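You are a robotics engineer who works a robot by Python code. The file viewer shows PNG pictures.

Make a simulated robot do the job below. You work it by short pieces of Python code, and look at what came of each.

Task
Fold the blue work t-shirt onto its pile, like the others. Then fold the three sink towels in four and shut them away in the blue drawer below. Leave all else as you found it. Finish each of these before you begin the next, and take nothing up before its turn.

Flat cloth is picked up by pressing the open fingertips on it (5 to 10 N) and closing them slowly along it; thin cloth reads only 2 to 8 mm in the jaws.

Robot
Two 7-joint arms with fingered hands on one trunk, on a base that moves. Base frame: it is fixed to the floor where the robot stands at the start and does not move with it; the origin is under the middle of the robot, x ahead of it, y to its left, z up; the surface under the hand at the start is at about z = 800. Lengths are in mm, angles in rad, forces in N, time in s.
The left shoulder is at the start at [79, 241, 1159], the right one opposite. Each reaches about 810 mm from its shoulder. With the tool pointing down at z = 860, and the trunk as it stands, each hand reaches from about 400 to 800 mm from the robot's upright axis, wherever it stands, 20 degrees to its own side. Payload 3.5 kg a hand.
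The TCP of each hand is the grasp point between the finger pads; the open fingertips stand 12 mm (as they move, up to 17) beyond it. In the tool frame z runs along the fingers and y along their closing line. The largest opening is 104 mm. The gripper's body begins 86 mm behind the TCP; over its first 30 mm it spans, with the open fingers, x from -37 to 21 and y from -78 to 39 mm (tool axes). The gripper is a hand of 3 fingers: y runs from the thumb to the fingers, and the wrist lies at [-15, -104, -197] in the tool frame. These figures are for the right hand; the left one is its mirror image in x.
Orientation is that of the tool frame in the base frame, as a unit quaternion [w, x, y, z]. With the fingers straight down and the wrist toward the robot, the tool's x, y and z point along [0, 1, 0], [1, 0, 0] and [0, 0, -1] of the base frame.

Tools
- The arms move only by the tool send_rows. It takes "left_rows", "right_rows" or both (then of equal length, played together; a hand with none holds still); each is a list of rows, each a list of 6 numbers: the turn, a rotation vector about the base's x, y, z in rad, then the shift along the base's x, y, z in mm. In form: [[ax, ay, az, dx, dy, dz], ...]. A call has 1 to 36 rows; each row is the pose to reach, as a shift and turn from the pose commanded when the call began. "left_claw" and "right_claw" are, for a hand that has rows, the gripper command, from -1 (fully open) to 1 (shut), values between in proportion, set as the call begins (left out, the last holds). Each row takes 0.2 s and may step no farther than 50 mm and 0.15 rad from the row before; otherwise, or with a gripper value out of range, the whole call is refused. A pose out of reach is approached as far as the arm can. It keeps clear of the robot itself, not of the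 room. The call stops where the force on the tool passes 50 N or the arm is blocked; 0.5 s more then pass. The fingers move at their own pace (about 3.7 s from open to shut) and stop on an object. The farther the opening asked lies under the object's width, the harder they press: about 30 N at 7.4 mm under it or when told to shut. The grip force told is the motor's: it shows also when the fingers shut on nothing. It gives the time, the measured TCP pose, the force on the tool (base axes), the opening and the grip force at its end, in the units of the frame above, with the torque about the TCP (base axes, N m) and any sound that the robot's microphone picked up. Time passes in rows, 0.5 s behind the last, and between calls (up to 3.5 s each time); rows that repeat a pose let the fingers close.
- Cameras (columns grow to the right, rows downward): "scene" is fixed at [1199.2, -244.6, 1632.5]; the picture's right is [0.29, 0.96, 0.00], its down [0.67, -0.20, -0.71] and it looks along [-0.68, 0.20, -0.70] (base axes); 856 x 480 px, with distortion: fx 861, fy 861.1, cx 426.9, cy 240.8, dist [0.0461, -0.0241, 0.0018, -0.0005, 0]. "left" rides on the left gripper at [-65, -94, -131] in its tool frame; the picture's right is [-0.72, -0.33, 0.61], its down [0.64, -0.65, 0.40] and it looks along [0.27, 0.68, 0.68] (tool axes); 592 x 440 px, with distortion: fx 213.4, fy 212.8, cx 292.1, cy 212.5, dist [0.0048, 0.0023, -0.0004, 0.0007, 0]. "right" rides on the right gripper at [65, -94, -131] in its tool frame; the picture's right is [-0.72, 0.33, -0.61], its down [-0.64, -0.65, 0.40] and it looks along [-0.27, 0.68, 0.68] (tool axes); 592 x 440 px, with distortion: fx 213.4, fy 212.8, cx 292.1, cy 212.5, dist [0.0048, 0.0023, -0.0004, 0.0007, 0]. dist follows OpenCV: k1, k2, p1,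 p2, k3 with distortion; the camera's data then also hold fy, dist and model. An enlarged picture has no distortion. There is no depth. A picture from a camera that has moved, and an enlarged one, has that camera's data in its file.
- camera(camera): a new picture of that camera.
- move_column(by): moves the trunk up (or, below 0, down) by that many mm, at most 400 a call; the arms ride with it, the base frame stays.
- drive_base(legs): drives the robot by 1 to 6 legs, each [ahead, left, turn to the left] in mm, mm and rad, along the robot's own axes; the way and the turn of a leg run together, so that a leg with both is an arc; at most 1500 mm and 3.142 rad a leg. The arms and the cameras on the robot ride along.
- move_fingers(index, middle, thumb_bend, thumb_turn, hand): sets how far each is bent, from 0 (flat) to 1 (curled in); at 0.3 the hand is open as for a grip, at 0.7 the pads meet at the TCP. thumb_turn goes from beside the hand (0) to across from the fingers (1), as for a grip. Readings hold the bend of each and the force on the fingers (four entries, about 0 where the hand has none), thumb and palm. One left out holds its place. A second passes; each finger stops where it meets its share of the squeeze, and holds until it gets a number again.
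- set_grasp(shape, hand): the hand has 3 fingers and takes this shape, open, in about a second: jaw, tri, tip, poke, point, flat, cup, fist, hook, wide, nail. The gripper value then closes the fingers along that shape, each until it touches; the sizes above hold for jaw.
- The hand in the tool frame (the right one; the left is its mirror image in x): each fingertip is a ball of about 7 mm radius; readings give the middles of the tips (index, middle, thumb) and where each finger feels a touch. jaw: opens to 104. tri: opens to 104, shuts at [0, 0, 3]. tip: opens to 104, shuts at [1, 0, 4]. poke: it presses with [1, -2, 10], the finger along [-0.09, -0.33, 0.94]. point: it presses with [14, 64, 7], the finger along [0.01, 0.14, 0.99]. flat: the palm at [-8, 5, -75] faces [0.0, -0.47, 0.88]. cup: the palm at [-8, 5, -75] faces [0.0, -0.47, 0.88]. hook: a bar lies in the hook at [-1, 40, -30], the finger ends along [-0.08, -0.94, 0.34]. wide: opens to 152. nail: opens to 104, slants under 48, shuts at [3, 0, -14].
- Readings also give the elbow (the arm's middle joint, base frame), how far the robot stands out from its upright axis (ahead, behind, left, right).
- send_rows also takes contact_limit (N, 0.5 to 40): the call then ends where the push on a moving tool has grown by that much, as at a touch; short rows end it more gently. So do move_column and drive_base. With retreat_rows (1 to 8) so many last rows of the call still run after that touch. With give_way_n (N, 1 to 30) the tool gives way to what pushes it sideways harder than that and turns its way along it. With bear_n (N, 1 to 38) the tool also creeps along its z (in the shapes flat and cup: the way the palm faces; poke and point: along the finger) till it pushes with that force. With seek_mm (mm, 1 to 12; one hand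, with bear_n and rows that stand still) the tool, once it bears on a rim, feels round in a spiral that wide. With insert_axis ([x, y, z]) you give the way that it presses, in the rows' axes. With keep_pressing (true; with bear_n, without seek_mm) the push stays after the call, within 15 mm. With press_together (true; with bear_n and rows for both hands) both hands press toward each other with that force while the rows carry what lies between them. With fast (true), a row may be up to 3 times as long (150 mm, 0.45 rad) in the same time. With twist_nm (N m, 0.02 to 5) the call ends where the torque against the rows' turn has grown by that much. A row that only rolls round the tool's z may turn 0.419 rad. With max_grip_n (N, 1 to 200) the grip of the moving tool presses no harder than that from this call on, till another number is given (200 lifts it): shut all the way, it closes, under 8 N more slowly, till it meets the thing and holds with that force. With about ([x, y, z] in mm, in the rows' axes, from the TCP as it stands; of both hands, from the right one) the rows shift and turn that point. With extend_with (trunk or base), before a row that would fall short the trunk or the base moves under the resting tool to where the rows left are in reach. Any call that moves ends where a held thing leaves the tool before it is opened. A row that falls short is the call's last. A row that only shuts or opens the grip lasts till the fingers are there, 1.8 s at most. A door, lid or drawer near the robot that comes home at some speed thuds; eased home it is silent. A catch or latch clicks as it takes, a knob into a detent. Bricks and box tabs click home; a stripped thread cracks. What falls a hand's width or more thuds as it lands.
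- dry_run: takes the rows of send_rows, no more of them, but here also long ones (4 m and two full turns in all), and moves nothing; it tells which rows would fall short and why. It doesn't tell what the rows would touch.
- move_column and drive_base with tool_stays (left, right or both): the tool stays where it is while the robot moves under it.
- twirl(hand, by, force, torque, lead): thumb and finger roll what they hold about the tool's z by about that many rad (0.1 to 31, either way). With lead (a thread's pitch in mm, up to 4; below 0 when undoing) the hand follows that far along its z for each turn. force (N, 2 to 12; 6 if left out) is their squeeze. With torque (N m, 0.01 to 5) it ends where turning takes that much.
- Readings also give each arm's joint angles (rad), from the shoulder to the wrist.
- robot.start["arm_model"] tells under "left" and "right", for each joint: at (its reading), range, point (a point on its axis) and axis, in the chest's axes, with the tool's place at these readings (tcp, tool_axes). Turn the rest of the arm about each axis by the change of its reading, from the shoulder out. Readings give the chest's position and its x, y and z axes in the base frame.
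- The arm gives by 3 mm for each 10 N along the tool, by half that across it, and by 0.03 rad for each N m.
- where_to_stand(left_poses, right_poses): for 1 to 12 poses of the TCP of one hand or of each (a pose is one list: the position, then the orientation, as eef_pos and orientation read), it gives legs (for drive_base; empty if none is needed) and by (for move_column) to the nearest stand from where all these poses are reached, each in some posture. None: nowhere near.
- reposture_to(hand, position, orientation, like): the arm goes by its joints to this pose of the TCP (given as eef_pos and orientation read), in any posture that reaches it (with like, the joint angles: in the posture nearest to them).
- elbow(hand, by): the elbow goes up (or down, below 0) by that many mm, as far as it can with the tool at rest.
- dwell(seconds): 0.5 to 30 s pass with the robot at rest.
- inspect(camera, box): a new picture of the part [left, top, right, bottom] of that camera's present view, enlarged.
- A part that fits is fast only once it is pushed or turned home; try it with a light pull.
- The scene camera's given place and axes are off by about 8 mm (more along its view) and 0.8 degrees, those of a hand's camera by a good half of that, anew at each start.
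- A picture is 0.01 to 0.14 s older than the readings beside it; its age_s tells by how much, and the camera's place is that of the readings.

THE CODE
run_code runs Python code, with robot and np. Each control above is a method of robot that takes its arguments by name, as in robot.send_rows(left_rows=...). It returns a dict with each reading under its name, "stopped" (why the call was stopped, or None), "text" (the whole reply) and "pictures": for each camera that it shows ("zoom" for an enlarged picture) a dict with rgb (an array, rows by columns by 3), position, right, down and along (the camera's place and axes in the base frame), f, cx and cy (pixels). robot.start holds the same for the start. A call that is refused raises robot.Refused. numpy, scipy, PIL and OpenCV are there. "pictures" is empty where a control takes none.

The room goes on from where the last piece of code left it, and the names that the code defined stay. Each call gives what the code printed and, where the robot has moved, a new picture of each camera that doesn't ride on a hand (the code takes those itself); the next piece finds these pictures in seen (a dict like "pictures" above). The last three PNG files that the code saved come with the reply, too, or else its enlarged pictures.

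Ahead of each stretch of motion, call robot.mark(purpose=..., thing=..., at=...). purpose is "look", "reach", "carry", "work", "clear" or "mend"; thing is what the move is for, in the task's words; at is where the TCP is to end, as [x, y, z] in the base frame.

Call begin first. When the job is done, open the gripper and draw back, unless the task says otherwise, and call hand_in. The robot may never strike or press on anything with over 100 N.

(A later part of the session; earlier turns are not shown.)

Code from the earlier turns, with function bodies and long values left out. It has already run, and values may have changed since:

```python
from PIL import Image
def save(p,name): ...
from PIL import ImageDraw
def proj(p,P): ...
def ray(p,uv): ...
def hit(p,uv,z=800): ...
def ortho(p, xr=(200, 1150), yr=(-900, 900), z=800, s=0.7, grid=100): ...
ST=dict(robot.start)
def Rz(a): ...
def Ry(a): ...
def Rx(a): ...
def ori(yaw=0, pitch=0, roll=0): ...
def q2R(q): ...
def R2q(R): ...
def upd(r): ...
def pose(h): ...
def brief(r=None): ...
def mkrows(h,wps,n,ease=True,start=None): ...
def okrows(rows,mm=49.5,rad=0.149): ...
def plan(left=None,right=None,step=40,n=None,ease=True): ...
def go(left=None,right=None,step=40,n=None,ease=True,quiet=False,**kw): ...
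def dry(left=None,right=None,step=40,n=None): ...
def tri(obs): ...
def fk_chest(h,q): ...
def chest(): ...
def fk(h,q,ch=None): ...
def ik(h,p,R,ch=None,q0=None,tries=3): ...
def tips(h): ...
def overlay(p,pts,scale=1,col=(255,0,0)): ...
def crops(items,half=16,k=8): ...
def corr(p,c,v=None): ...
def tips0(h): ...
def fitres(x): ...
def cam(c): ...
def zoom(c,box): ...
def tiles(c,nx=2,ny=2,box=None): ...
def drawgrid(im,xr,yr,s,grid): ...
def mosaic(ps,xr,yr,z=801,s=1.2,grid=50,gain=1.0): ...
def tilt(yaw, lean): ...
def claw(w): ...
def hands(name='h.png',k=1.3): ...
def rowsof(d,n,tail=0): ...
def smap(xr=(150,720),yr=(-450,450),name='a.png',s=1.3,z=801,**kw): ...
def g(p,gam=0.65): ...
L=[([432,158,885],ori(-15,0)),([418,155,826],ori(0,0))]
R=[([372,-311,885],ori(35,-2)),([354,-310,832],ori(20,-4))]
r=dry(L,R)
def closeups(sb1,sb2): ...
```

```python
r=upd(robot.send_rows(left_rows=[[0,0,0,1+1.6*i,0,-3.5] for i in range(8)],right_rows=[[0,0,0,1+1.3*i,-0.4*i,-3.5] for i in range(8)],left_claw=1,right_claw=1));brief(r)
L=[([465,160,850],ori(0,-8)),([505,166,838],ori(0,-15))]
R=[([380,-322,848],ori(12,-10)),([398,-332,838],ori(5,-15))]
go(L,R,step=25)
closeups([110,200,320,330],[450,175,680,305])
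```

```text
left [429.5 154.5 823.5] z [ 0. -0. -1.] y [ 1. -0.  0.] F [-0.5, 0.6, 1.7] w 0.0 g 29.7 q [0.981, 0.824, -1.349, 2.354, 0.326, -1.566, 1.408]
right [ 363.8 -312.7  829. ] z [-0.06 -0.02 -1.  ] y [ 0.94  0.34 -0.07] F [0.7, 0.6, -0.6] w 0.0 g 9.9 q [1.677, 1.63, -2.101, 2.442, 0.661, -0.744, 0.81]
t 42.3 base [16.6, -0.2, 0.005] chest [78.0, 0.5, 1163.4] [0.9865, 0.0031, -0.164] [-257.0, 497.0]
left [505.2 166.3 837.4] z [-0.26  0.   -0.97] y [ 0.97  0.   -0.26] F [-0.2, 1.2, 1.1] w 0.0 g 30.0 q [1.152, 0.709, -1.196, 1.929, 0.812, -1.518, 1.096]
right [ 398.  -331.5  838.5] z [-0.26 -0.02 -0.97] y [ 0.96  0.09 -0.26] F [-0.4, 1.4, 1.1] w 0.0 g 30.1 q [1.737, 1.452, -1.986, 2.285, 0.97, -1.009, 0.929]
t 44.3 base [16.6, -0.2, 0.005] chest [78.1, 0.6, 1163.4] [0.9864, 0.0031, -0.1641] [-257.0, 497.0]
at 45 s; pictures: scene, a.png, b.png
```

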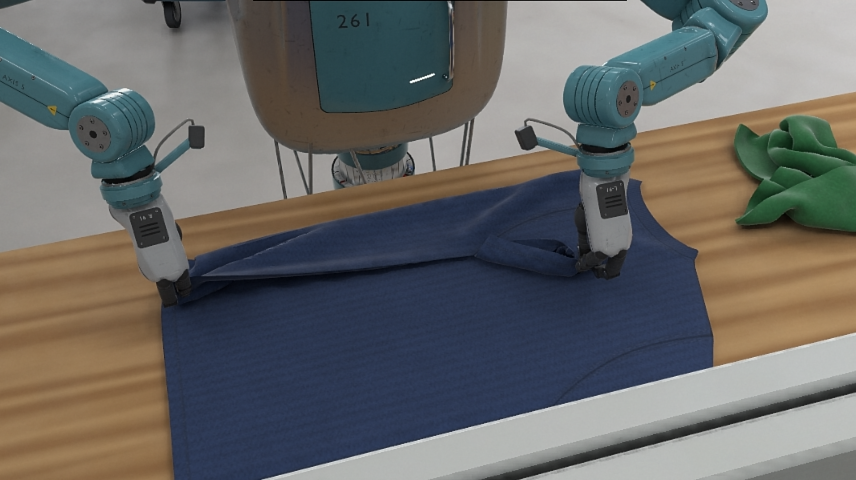

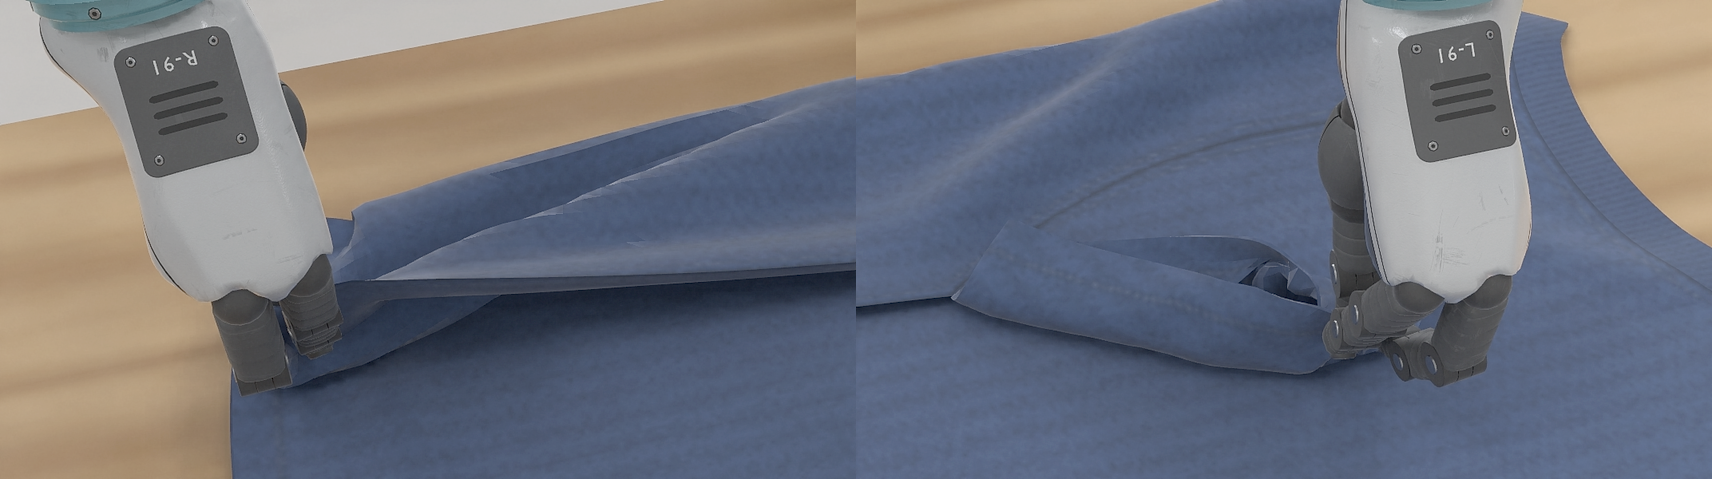

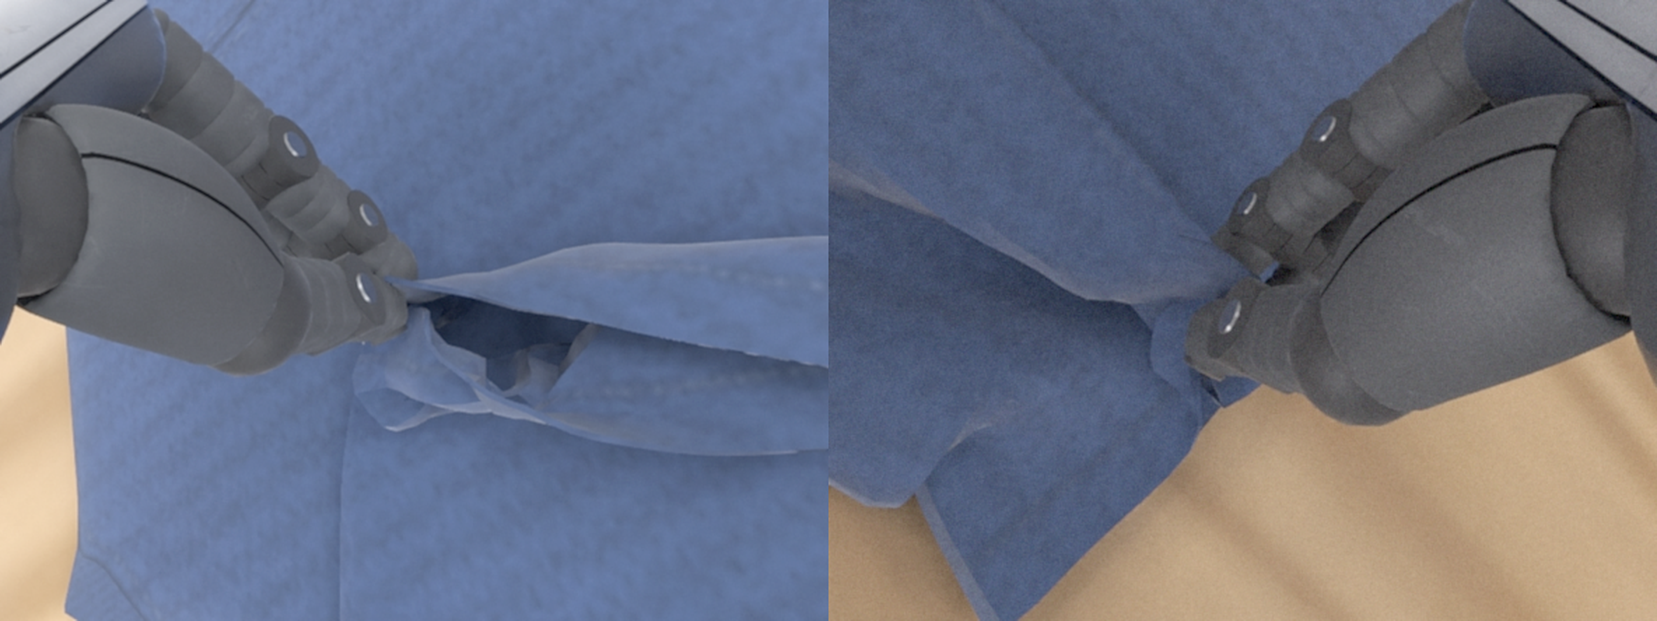

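```python
go([([526,170,825],ori(0,-20))],[([412,-338,825],ori(0,-20))],n=3,quiet=True)
r=upd(robot.send_rows(left_rows=[[0,0,0,4*(i+1),0,-min(6,2*(i+1))] for i in range(4)]+[[0,0,0,16+12*(i+1),0,-6] for i in range(4)]+[[0,0,0,85,0,10],[0,0,0,110,0,45],[0,0,0,125,0,70]],
 right_rows=[[0,0,0,4*(i+1),0,-min(6,2*(i+1))] for i in range(4)]+[[0,0,0,16+12*(i+1),-2*(i+1),-6] for i in range(4)]+[[0,0,0,85,-8,10],[0,0,0,110,-8,45],[0,0,0,125,-8,70]],left_claw=claw(38),right_claw=claw(38)));brief(r)
mosaic(tiles('scene',2,1,[120,120,760,400]),(220,720),(-450,450),s=1.5,gain=1.4).save('a.png');hands()
```

```text
left [650.4 169.9 895.3] z [-0.35  0.   -0.94] y [ 0.94  0.   -0.35] F [-0.9, 1.3, 1.2] w 37.8 g 0.0 q [1.442, 0.36, -1.136, 1.07, 1.0, -1.475, 0.613]
right [ 536.3 -346.6  894.6] z [-0.34  0.   -0.94] y [ 0.94 -0.   -0.34] F [0.4, 1.3, 0.5] w 36.5 g 0.0 q [1.841, 1.084, -1.857, 1.695, 1.412, -1.133, 0.663]
t 48.9 base [16.6, -0.2, 0.005] chest [78.0, 0.5, 1163.8] [0.9865, 0.0031, -0.1637] [-257.0, 497.0]
at 49 s; pictures: scene, a.png, h.png
```

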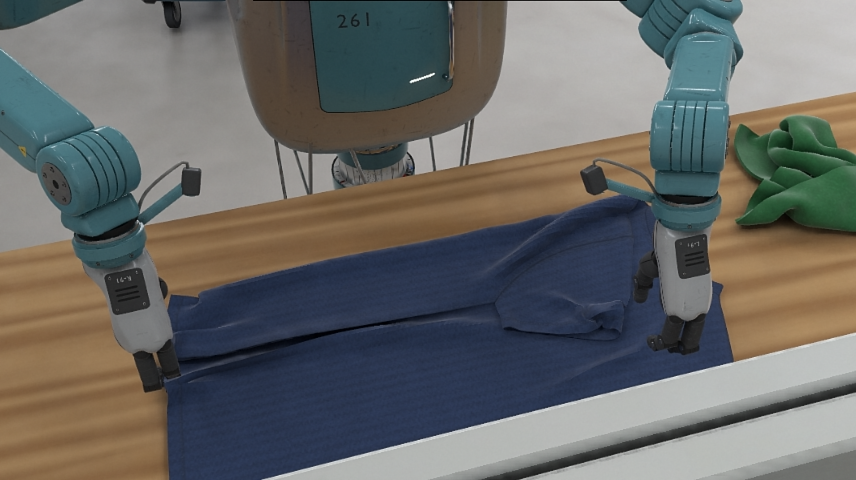

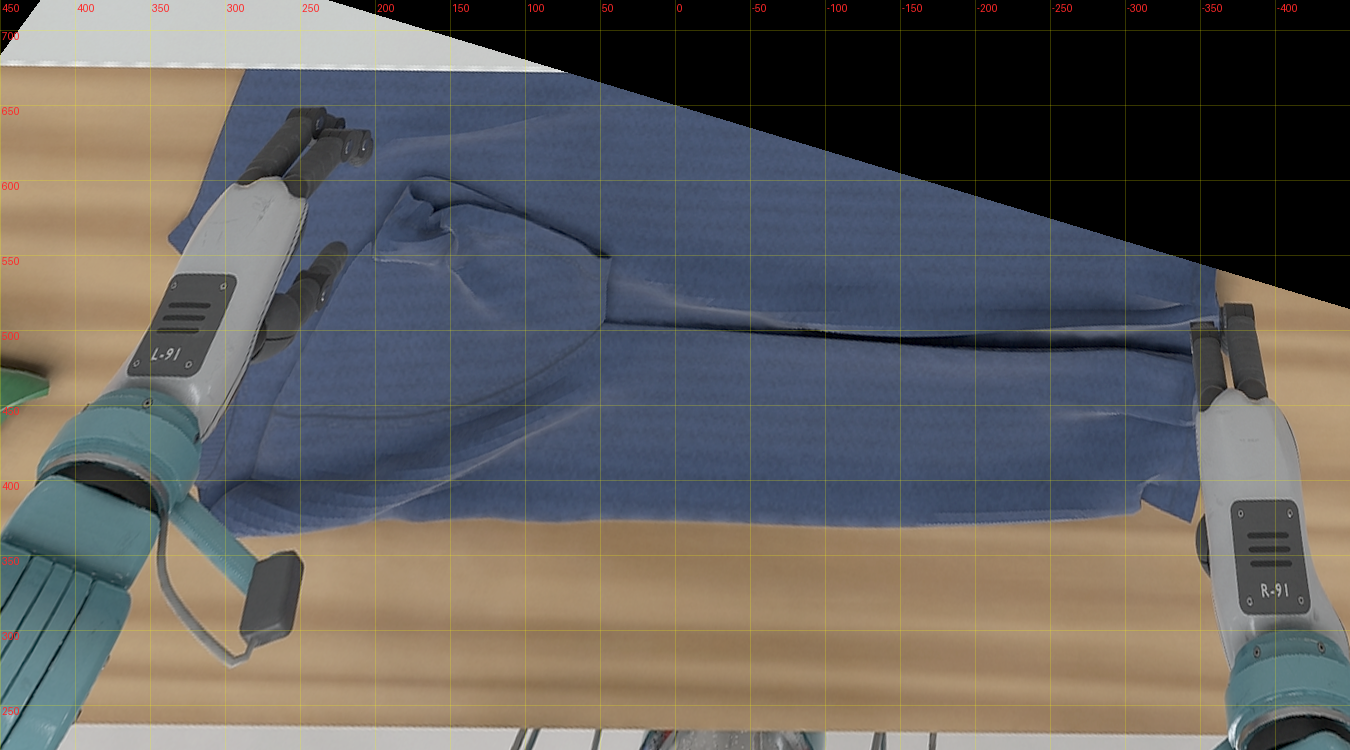

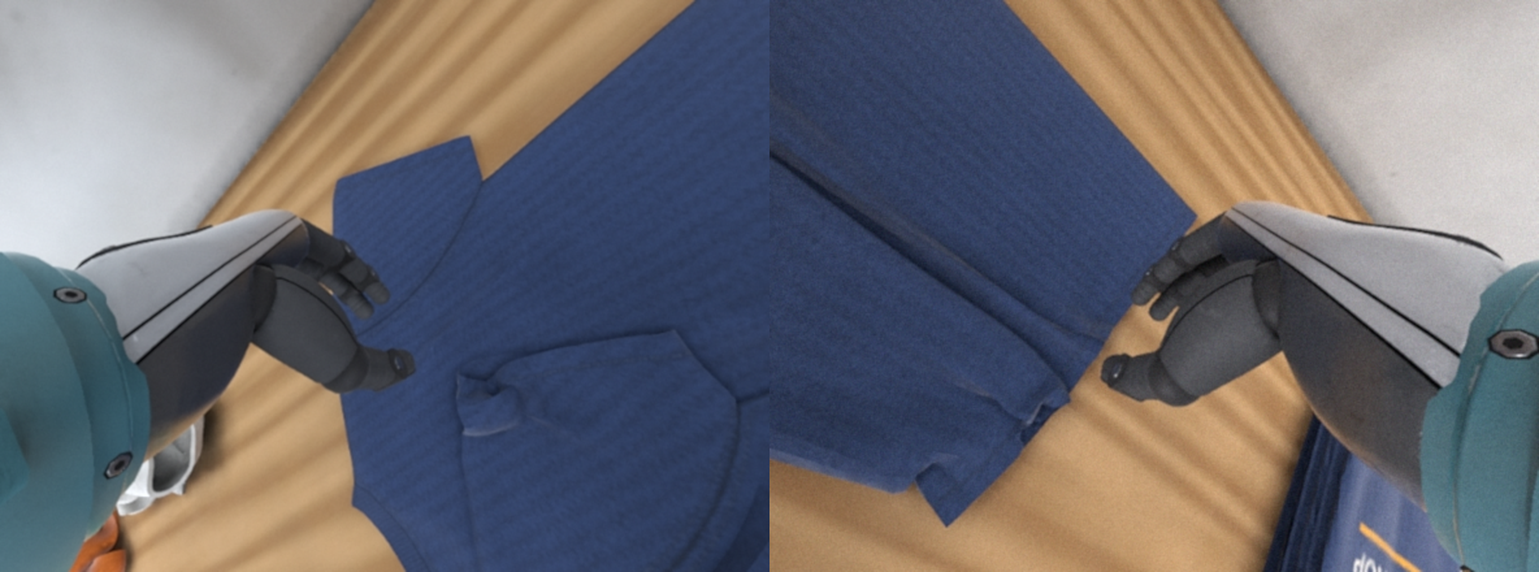

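```python
def hmaps(xr,yr,z=803,s=1.1,name='c.png',gain=1.3,horiz=False):
    ims=[mosaic(tiles('left',2,2,[200,0,592,440]),xr,yr,z=z,s=s,gain=gain),mosaic(tiles('right',2,2,[0,0,392,440]),xr,yr,z=z,s=s,gain=gain)]
    Image.fromarray((np.hstack if horiz else np.vstack)([np.array(i) for i in ims])).save(name)
hmaps((340,920),(-420,400),s=1.1)
```

```text
at 49 s; pictures: c.png
```

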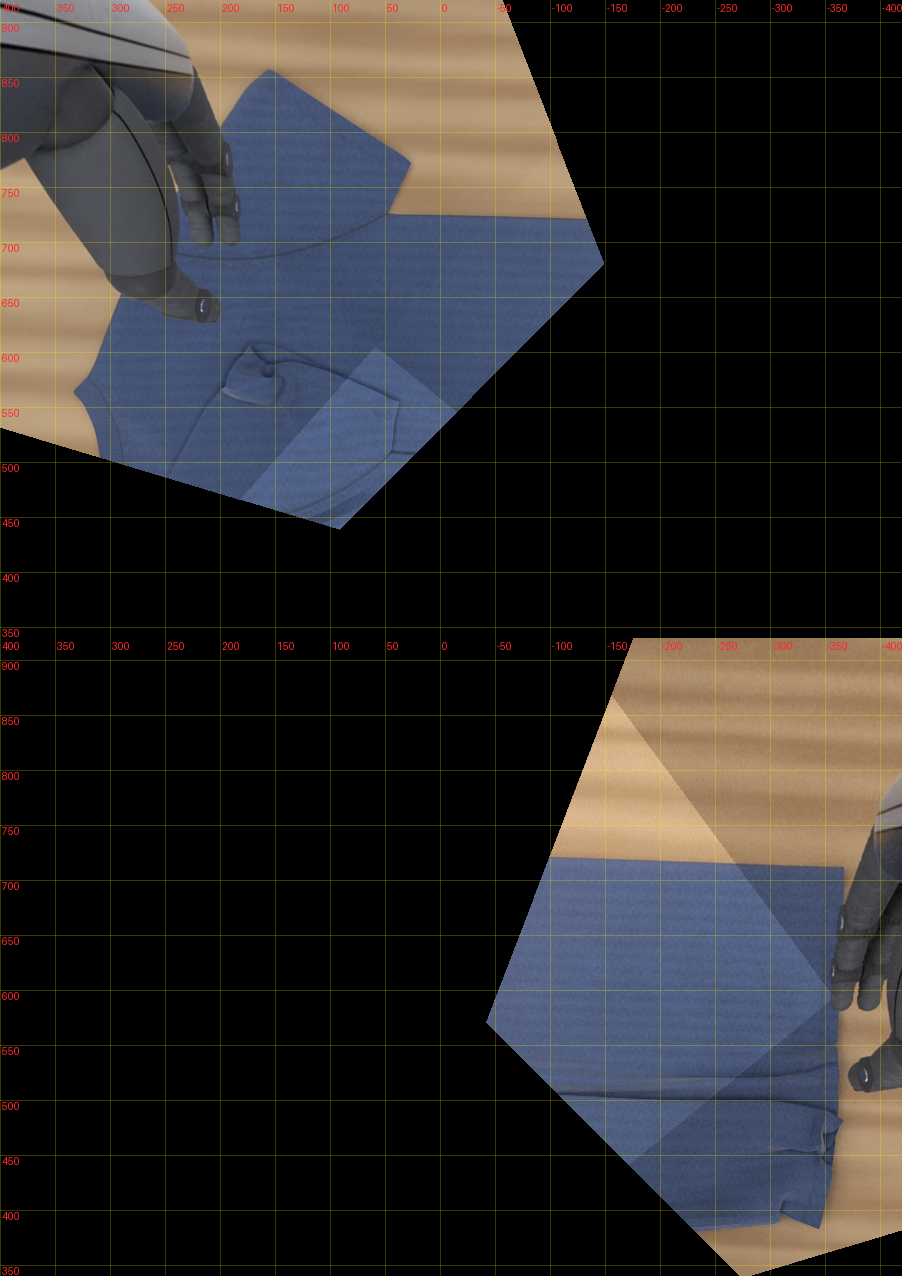

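```python
robot.mark(purpose='reach',thing='blue work t-shirt: far sleeve and hem corner',at=[825,157,815])
r=upd(robot.drive_base(legs=[[85,0,0]]));brief(r)
L=[([805,160,865],ori(0,-3)),([824,157,822],ori(0,0))]
R=[([670,-342,865],ori(0,-3)),([684,-341,822],ori(0,0))]
r=dry(L,R)
if 'every row is in reach' in r['text']:
    go(L,R,left_claw=claw(32),right_claw=claw(32),step=30)
    print(tips('left'),tips('right'))
    c=zoom('left',[220,170,400,350]);d=zoom('right',[190,170,370,350])
    Image.fromarray(np.hstack([g(c),g(d)])).resize((1657,621),Image.LANCZOS).save('b.png')
```

```text
left [735.4 172.6 894.8] z [-0.35 -0.   -0.94] y [ 0.94  0.   -0.35] F [0.2, 1.2, 0.5] w 38.1 g 0.0 q [1.442, 0.36, -1.136, 1.07, 1.0, -1.475, 0.614]
right [ 623.2 -344.5  894.3] z [-0.34 -0.   -0.94] y [ 0.94  0.   -0.34] F [0.7, 1.2, 0.5] w 36.5 g 0.2 q [1.84, 1.086, -1.859, 1.695, 1.412, -1.133, 0.665]
t 50.6 base [100.6, -2.8, 0.006] chest [163.8, 1.0, 1163.8] [0.9864, 0.0067, -0.1639] [-258.0, 496.0]
every row is in reach
left fingertips at the last pose, as now bent (base frame): [[850.0, 151.0, 818.0], [850.0, 168.0, 818.0], [798.0, 157.0, 819.0]]
right fingertips at the last pose, as now bent (base frame): [[710.0, -335.0, 818.0], [710.0, -352.0, 818.0], [658.0, -341.0, 819.0]]
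left [823.7 157.6 821.9] z [ 0. -0. -1.] y [1. 0. 0.] F [-0.7, 1.1, 1.0] w 31.4 g 0.1 q [1.337, 0.204, -1.169, 0.756, 0.726, -0.935, 0.616]
right [ 684.1 -340.4  822.2] z [-0.  0. -1.] y [ 1.  0. -0.] F [0.3, 0.5, -0.2] w 31.4 g 0.0 q [1.6, 1.051, -1.855, 1.651, 0.895, -0.716, 0.984]
t 52.3 base [100.7, -2.8, 0.006] chest [163.5, 1.1, 1163.8] [0.9865, 0.0067, -0.1636] [-258.0, 496.0]
[[846.1    151.7884 817.8164]
 [846.8    168.0884 817.7703]
 [799.7    157.8924 819.1992]] [[ 707.6679 -333.4208  817.7529]
 [ 708.3198 -351.7192  817.7994]
 [ 659.7931 -340.7609  819.4678]]
at 52 s; pictures: scene, b.png
```

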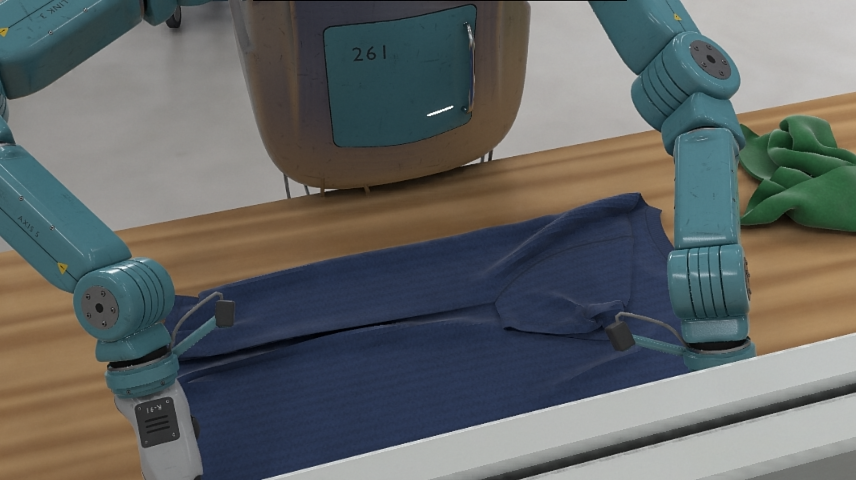

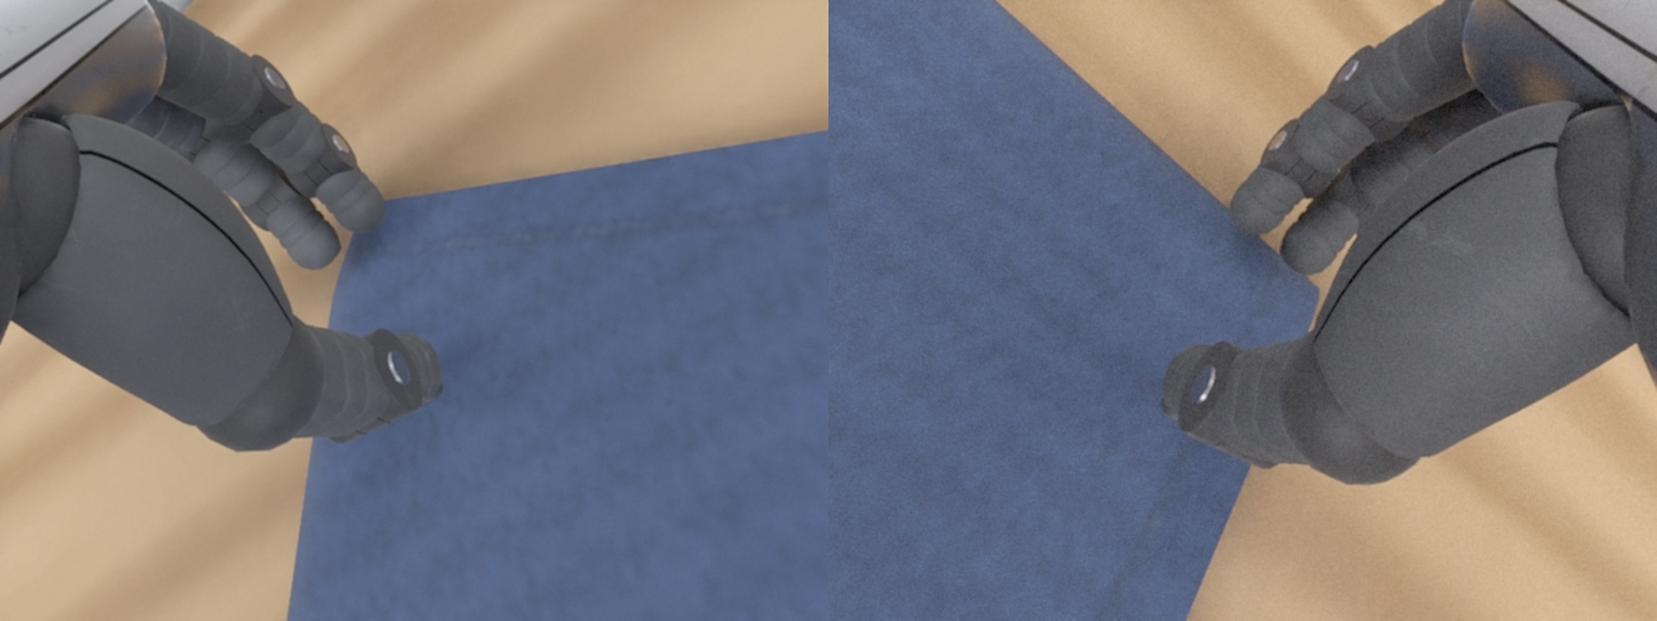

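```python
def landmap(h,z=804,half=60,s=5):
    p,R=pose(h)
    box=[200,150,440,390] if h=='left' else [150,150,390,390]
    xr=(p[0]-half,p[0]+half);yr=(p[1]-half,p[1]+half)
    im=mosaic([zoom(h,box),cam(h)],xr,yr,z=z,s=s,grid=20,gain=1.4);d=ImageDraw.Draw(im)
    for t in tips(h):
        u=(yr[1]-t[1])*s;v=(xr[1]-t[0])*s;d.ellipse([u-7*s,v-7*s,u+7*s,v+7*s],outline=(0,255,0));d.ellipse([u-2,v-2,u+2,v+2],fill=(0,255,0))
    return np.array(im)
Image.fromarray(np.hstack([landmap('left'),landmap('right')])).save('a.png')
```

```text
at 52 s; pictures: a.png
```

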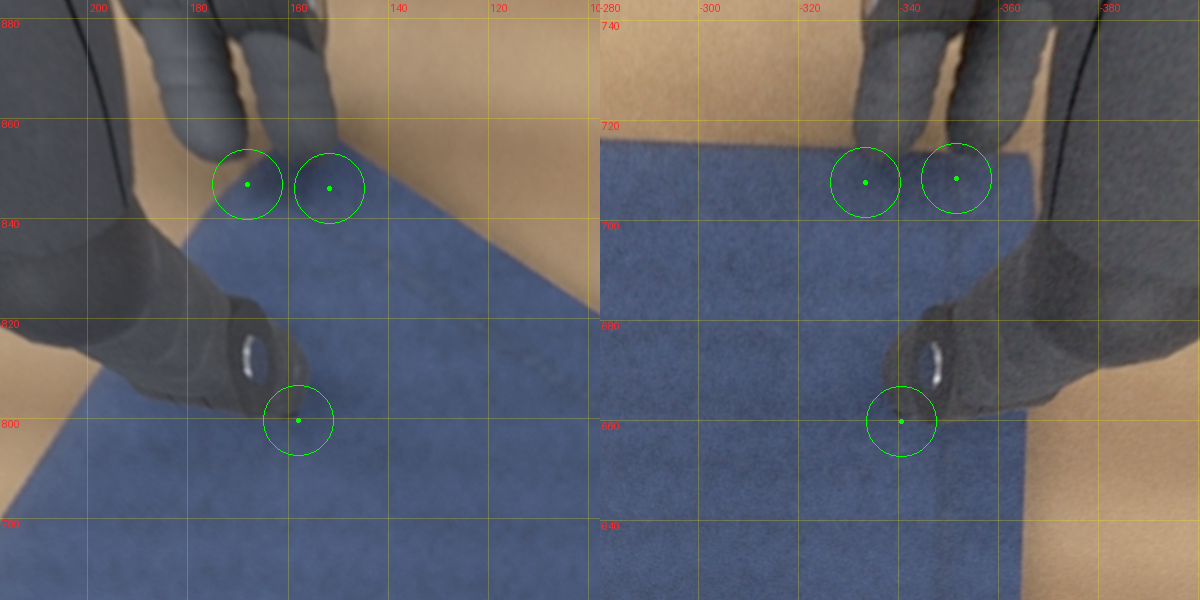

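```python
def rowsto(h,p,R,n,tail=0):
    rows=mkrows(h,[(p,R)],n,ease=False);return rows+[rows[-1]]*tail
def Fz(h): return -np.dot(ST[h+'_contact_force'],pose(h)[1][:,2])
def press(T,f=6,n=2):
    r=upd(robot.send_rows(**{h+'_rows':rowsto(h,p,R,n,3) for h,(p,R) in T.items()},bear_n=f))
    for h in T:
        if Fz(h)<f-2.5:
            r=upd(robot.send_rows(**{h+'_rows':rowsof([0,0,-0.7],1,2)},bear_n=f))
    brief(r)
def shut(D,n=7,tail=2,f=6):
    kw={}
    for h,d in D.items(): kw[h+'_rows']=rowsof(d,n,tail);kw[h+'_claw']=1
    if f: kw['bear_n']=f
    r=upd(robot.send_rows(**kw));brief(r)
press({'left':([824,155,814.5],ori(0,1.5)),'right':([684,-342,814.5],ori(0,1.5))})
shut({'left':[5,0,0],'right':[14,0,0]})
closeups([110,260,330,400],[450,240,680,370])
```

```text
left [823.8 154.5 814.2] z [ 0.02  0.   -1.  ] y [ 1.   -0.    0.02] F [0.0, 1.7, 7.0] w 33.3 g 0.0 q [1.318, 0.202, -1.178, 0.764, 0.684, -0.906, 0.649]
right [ 683.6 -342.1  813.5] z [ 0.03 -0.01 -1.  ] y [1.   0.   0.03] F [0.2, 1.1, 5.5] w 32.3 g 0.1 q [1.562, 1.054, -1.845, 1.655, 0.812, -0.696, 1.038]
t 53.9 base [100.7, -2.8, 0.006] chest [162.6, 1.2, 1163.9] [0.9867, 0.0067, -0.1627] [-258.0, 496.0]
left [829.  153.3 814. ] z [ 0.03  0.   -1.  ] y [ 1.   -0.    0.03] F [-1.3, -0.1, 5.9] w 0.0 g 29.8 q [1.328, 0.175, -1.173, 0.705, 0.695, -0.881, 0.621]
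right [ 697.8 -341.7  814. ] z [ 0.03 -0.01 -1.  ] y [1.   0.   0.03] F [-0.6, 1.2, 4.4] w 0.0 g 29.5 q [1.564, 1.016, -1.84, 1.592, 0.85, -0.681, 1.004]
t 56.3 base [100.7, -2.8, 0.006] chest [162.7, 1.1, 1163.9] [0.9866, 0.0067, -0.1628] [-258.0, 496.0]
at 56 s; pictures: scene, a.png, b.png
```

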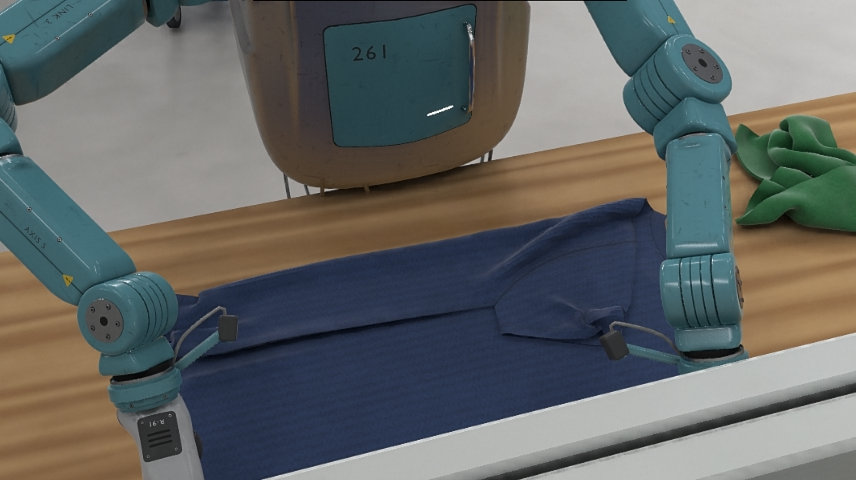

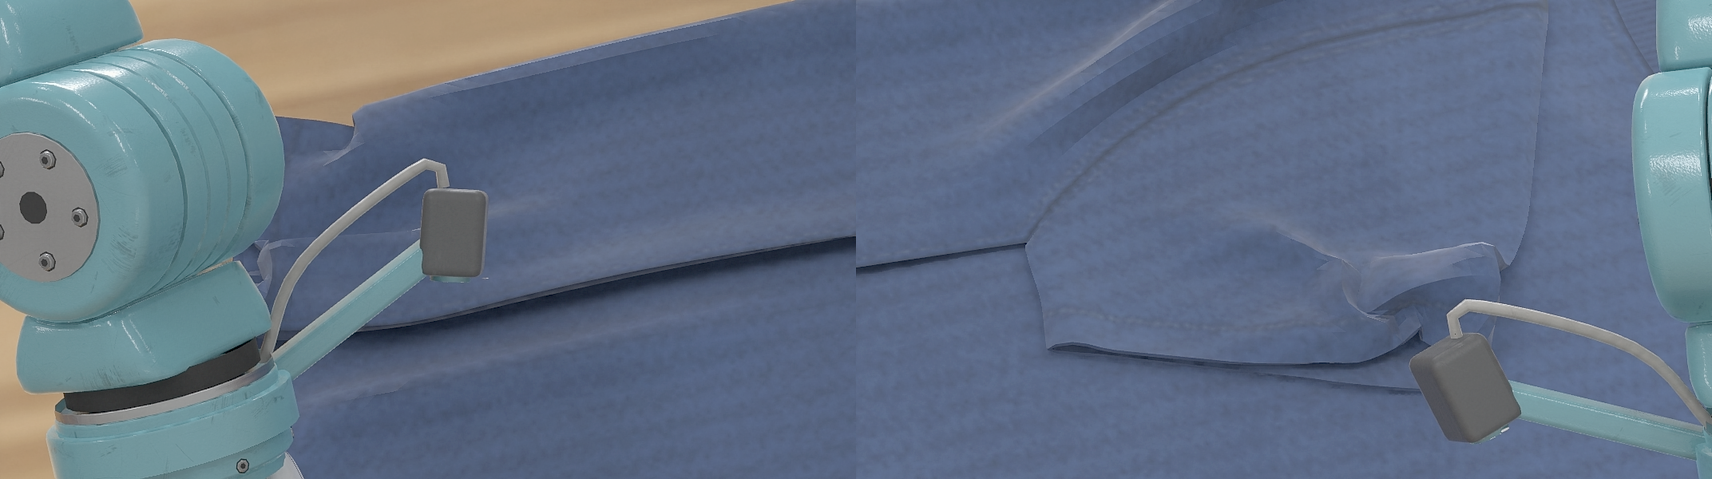

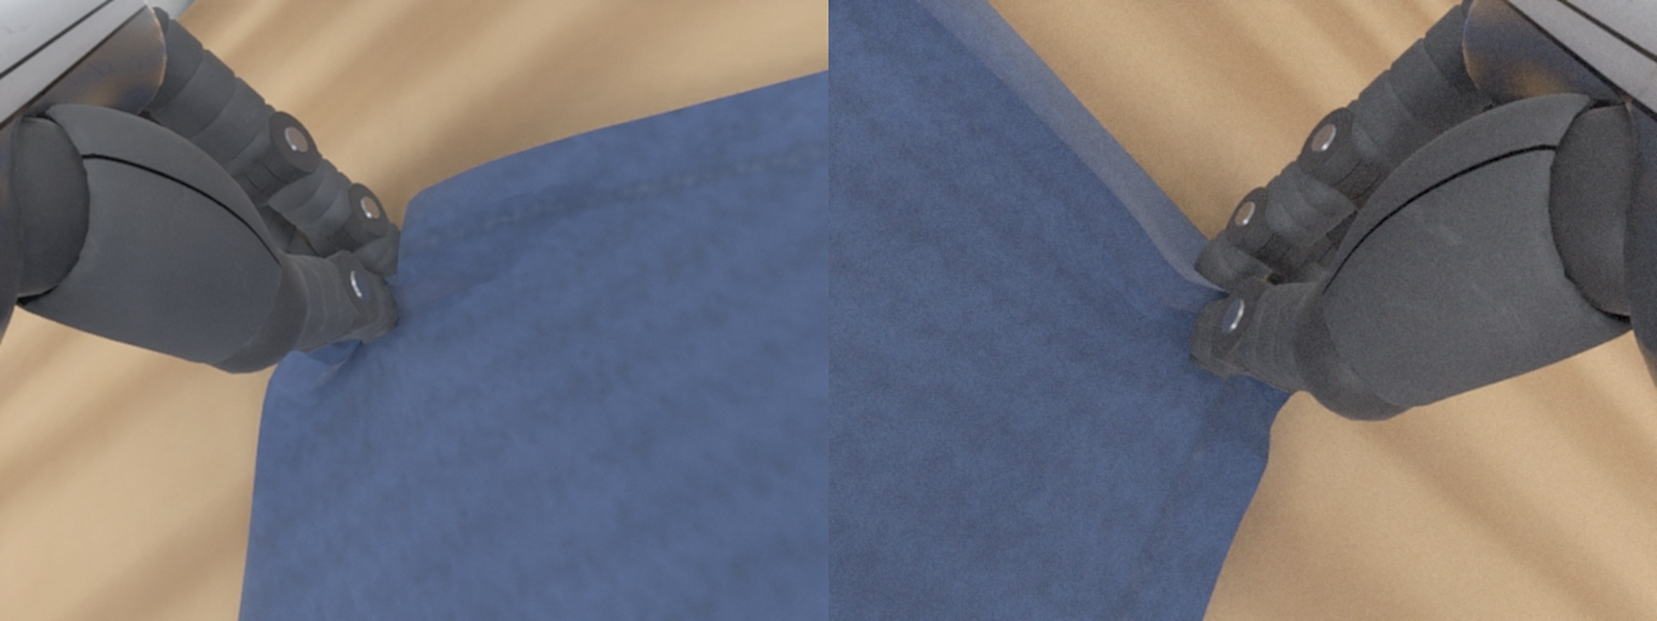

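```python
robot.mark(purpose='work',thing='blue work t-shirt: fold the far side in',at=[482,154,838])
L=[([805,154,872],ori(0,6)),([735,155,945],ori(0,14)),([650,156,978],ori(0,22))]
R=[([692,-342,832],ori(0,8)),([675,-343,850],ori(0,18)),([650,-344,857],ori(0,28))]
r=dry(L,R,step=30)
if 'every row is in reach' in r['text']:
    go(L,R,step=30,quiet=True)
    r=upd(robot.drive_base(legs=[[-130,0,0]],tool_stays='both'));brief(r)
    smap(xr=(300,720),gain=1.3);hands()
```

```text
every row is in reach
left fingertips at the last pose, as now bent (base frame): [[654.0, 150.0, 973.0], [650.0, 168.0, 973.0], [647.0, 160.0, 971.0]]
right fingertips at the last pose, as now bent (base frame): [[654.0, -337.0, 851.0], [655.0, -354.0, 852.0], [642.0, -345.0, 845.0]]
left [651.  156.9 975.3] z [ 0.37 -0.   -0.93] y [0.93 0.   0.37] F [0.1, 1.0, 0.2] w 0.0 g 29.7 q [1.328, 0.564, -1.127, 1.655, 0.386, -1.211, 1.03]
right [ 650.8 -344.8  853.6] z [ 0.47  0.01 -0.88] y [ 0.88 -0.01  0.47] F [-0.7, 1.3, -1.1] w 0.0 g 29.2 q [1.358, 0.984, -1.632, 1.499, 0.009, -0.52, 1.607]
t 62.1 base [-23.3, 2.6, 0.01] chest [34.7, 0.1, 1163.2] [0.9864, 0.0068, -0.1645] [-257.0, 497.0]
at 63 s; pictures: scene, a.png, h.png
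```

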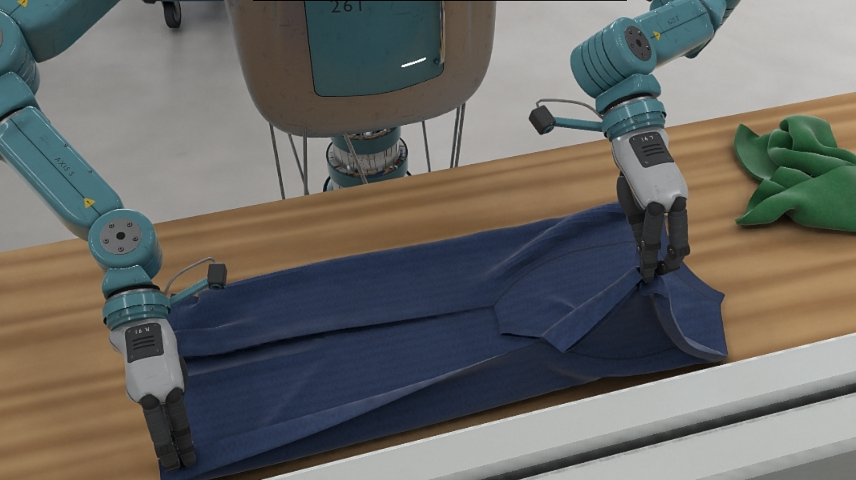

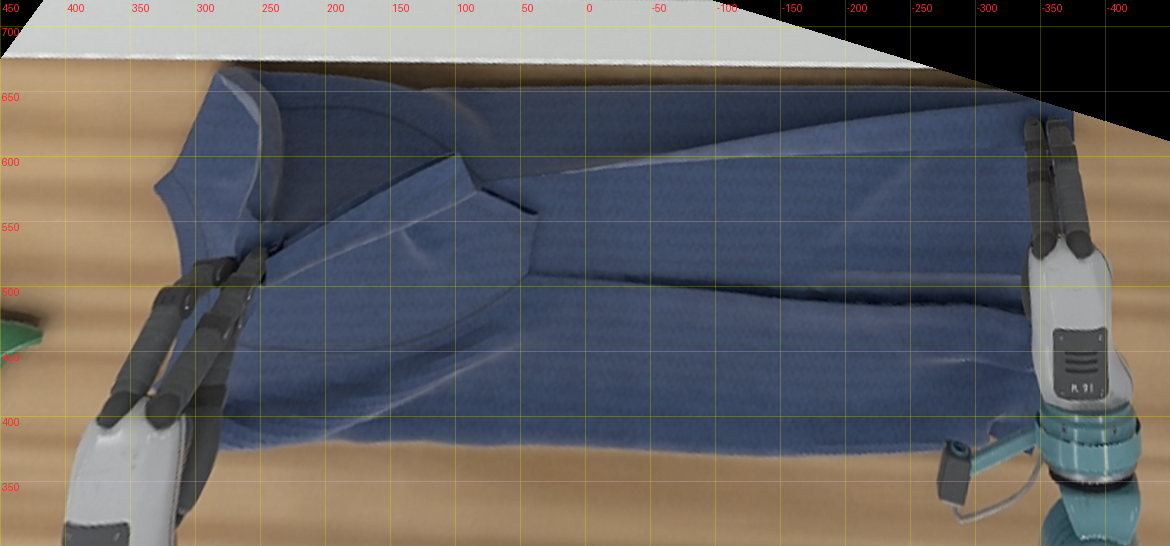

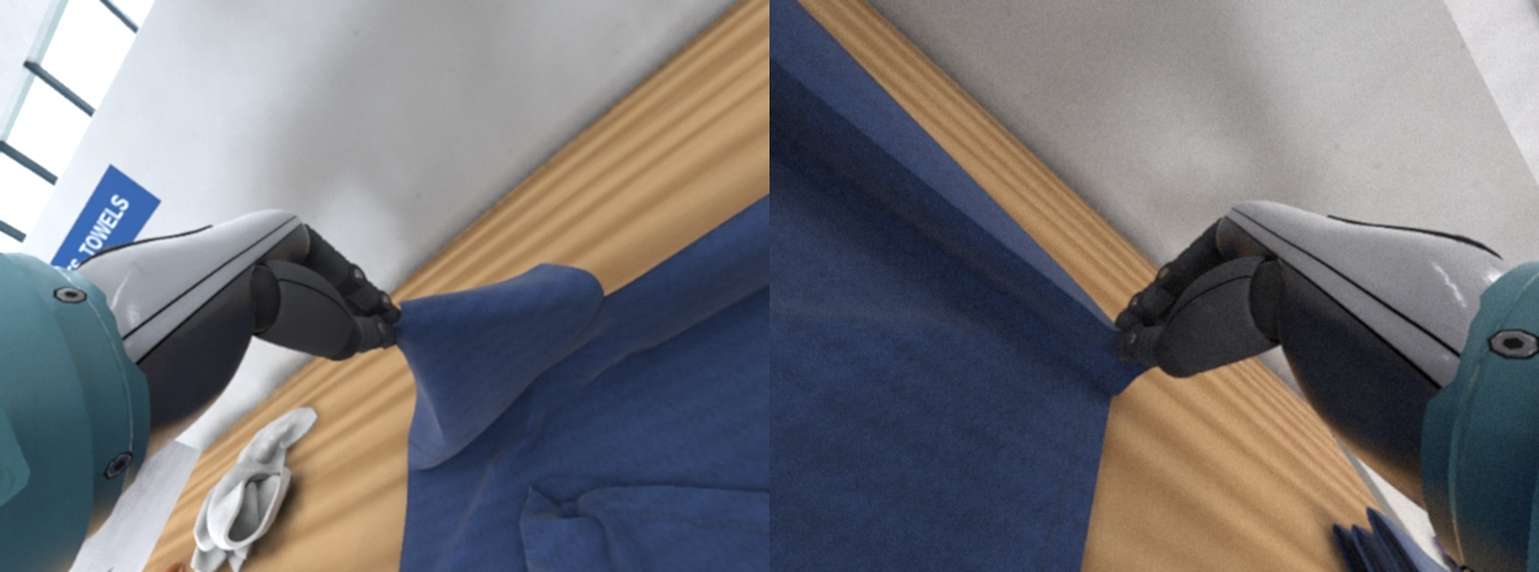

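```python
L=[([570,158,935],ori(0,28)),([510,159,875],ori(0,34)),([487,159,838],ori(0,36))]
R=[([630,-345,850],ori(0,36)),([615,-346,838],ori(0,43)),([609,-346,828],ori(0,46))]
r=dry(L,R,step=28)
if 'every row is in reach' in r['text']:
    go(L,R,step=28)
    smap(xr=(300,720),gain=1.3);hands()
```

```text
every row is in reach
left fingertips at the last pose, as now bent (base frame): [[492.0, 152.0, 836.0], [487.0, 170.0, 836.0], [485.0, 162.0, 833.0]]
right fingertips at the last pose, as now bent (base frame): [[613.0, -339.0, 827.0], [613.0, -355.0, 828.0], [605.0, -348.0, 818.0]]
left [486.1 158.7 837.7] z [ 0.59  0.   -0.81] y [ 0.81 -0.    0.59] F [0.5, 1.6, 0.3] w 0.0 g 29.9 q [0.771, 0.782, -1.339, 2.138, -0.515, -1.286, 1.532]
right [ 609.2 -346.   828.2] z [ 0.72 -0.   -0.69] y [ 0.69 -0.    0.72] F [-0.8, 0.5, -1.3] w 0.0 g 30.0 q [0.915, 1.021, -1.361, 1.578, -0.88, -0.702, 2.197]
t 65.2 base [-23.4, 2.6, 0.01] chest [34.5, 0.1, 1163.1] [0.9864, 0.0068, -0.1644] [-257.0, 497.0]
at 65 s; pictures: scene, a.png, h.png
```

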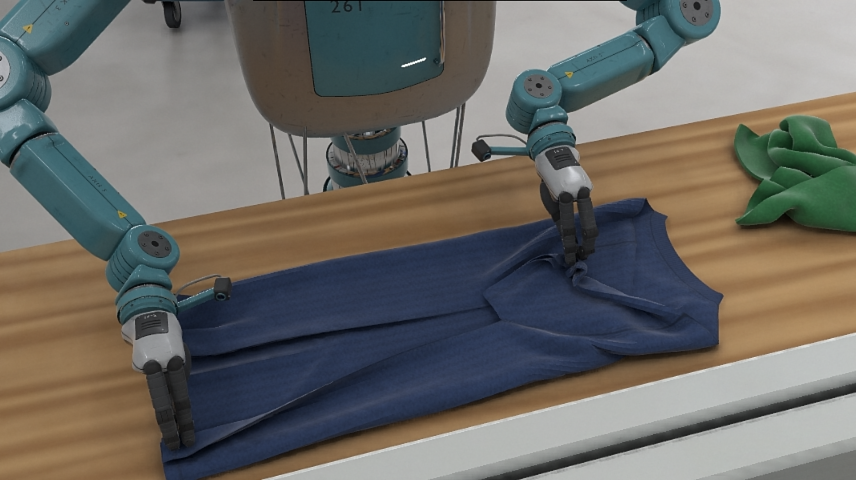

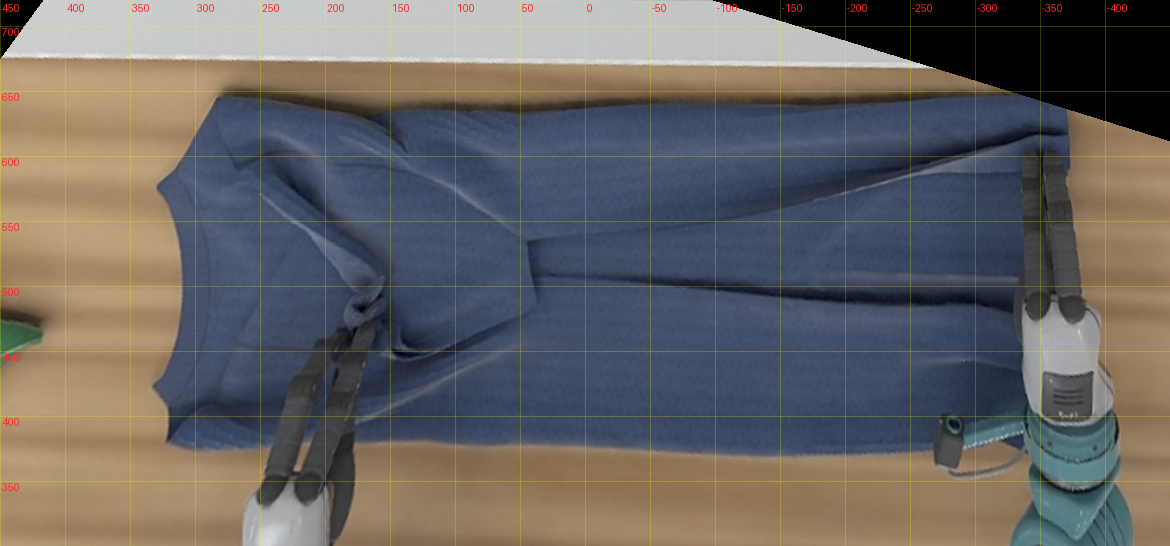

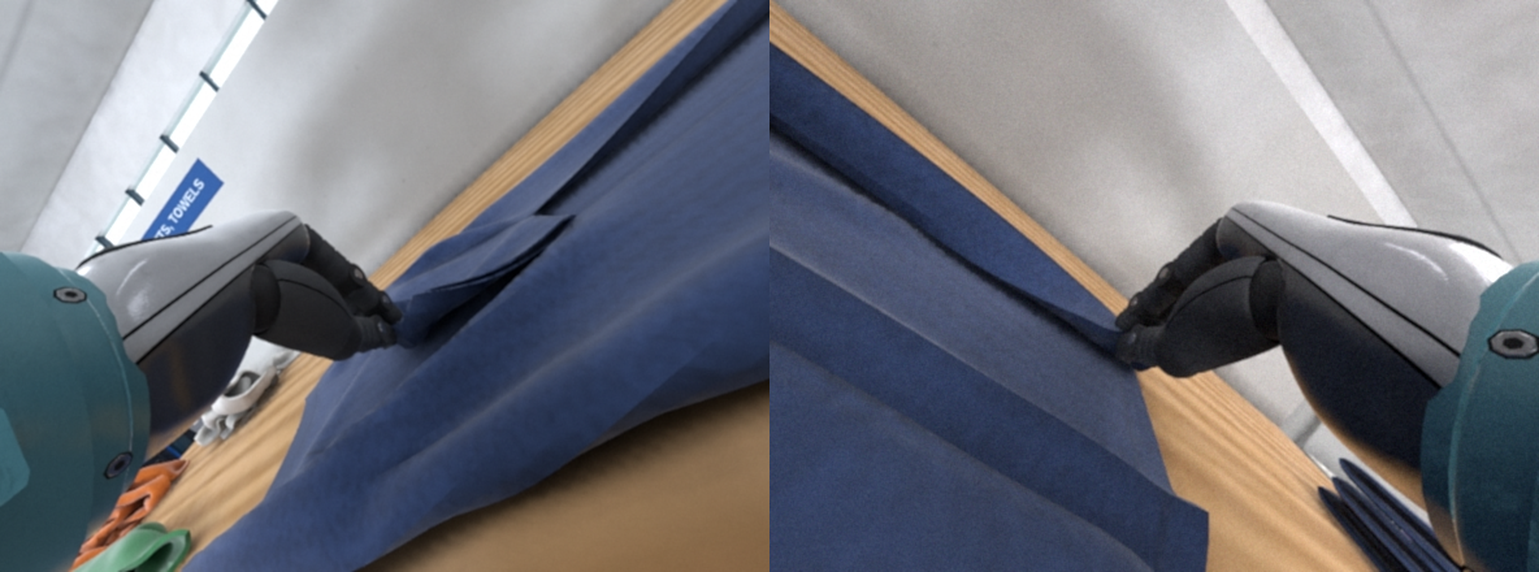

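```python
robot.mark(purpose='clear',thing='blue work t-shirt',at=[440,159,900])
go([([484,159,842],ori(0,20))],[([608,-346,831],ori(0,25))],n=5,ease=False,left_claw=claw(26),right_claw=claw(26))
closeups([120,380,300,480],[500,205,700,335])
```

```text
left [484.7 159.3 842.8] z [ 0.35 -0.   -0.94] y [0.94 0.   0.35] F [-0.1, 0.7, 1.4] w 28.2 g 0.1 q [0.911, 0.784, -1.272, 2.175, -0.042, -1.351, 1.368]
right [ 607.5 -346.3  831.5] z [ 0.42  0.   -0.91] y [0.91 0.   0.42] F [0.2, 0.0, -1.0] w 26.9 g 0.0 q [1.267, 1.068, -1.581, 1.639, 0.03, -0.574, 1.552]
t 66.9 base [-23.4, 2.6, 0.01] chest [34.5, 0.1, 1163.1] [0.9864, 0.0068, -0.1643] [-257.0, 497.0]
at 67 s; pictures: scene, a.png, b.png
```

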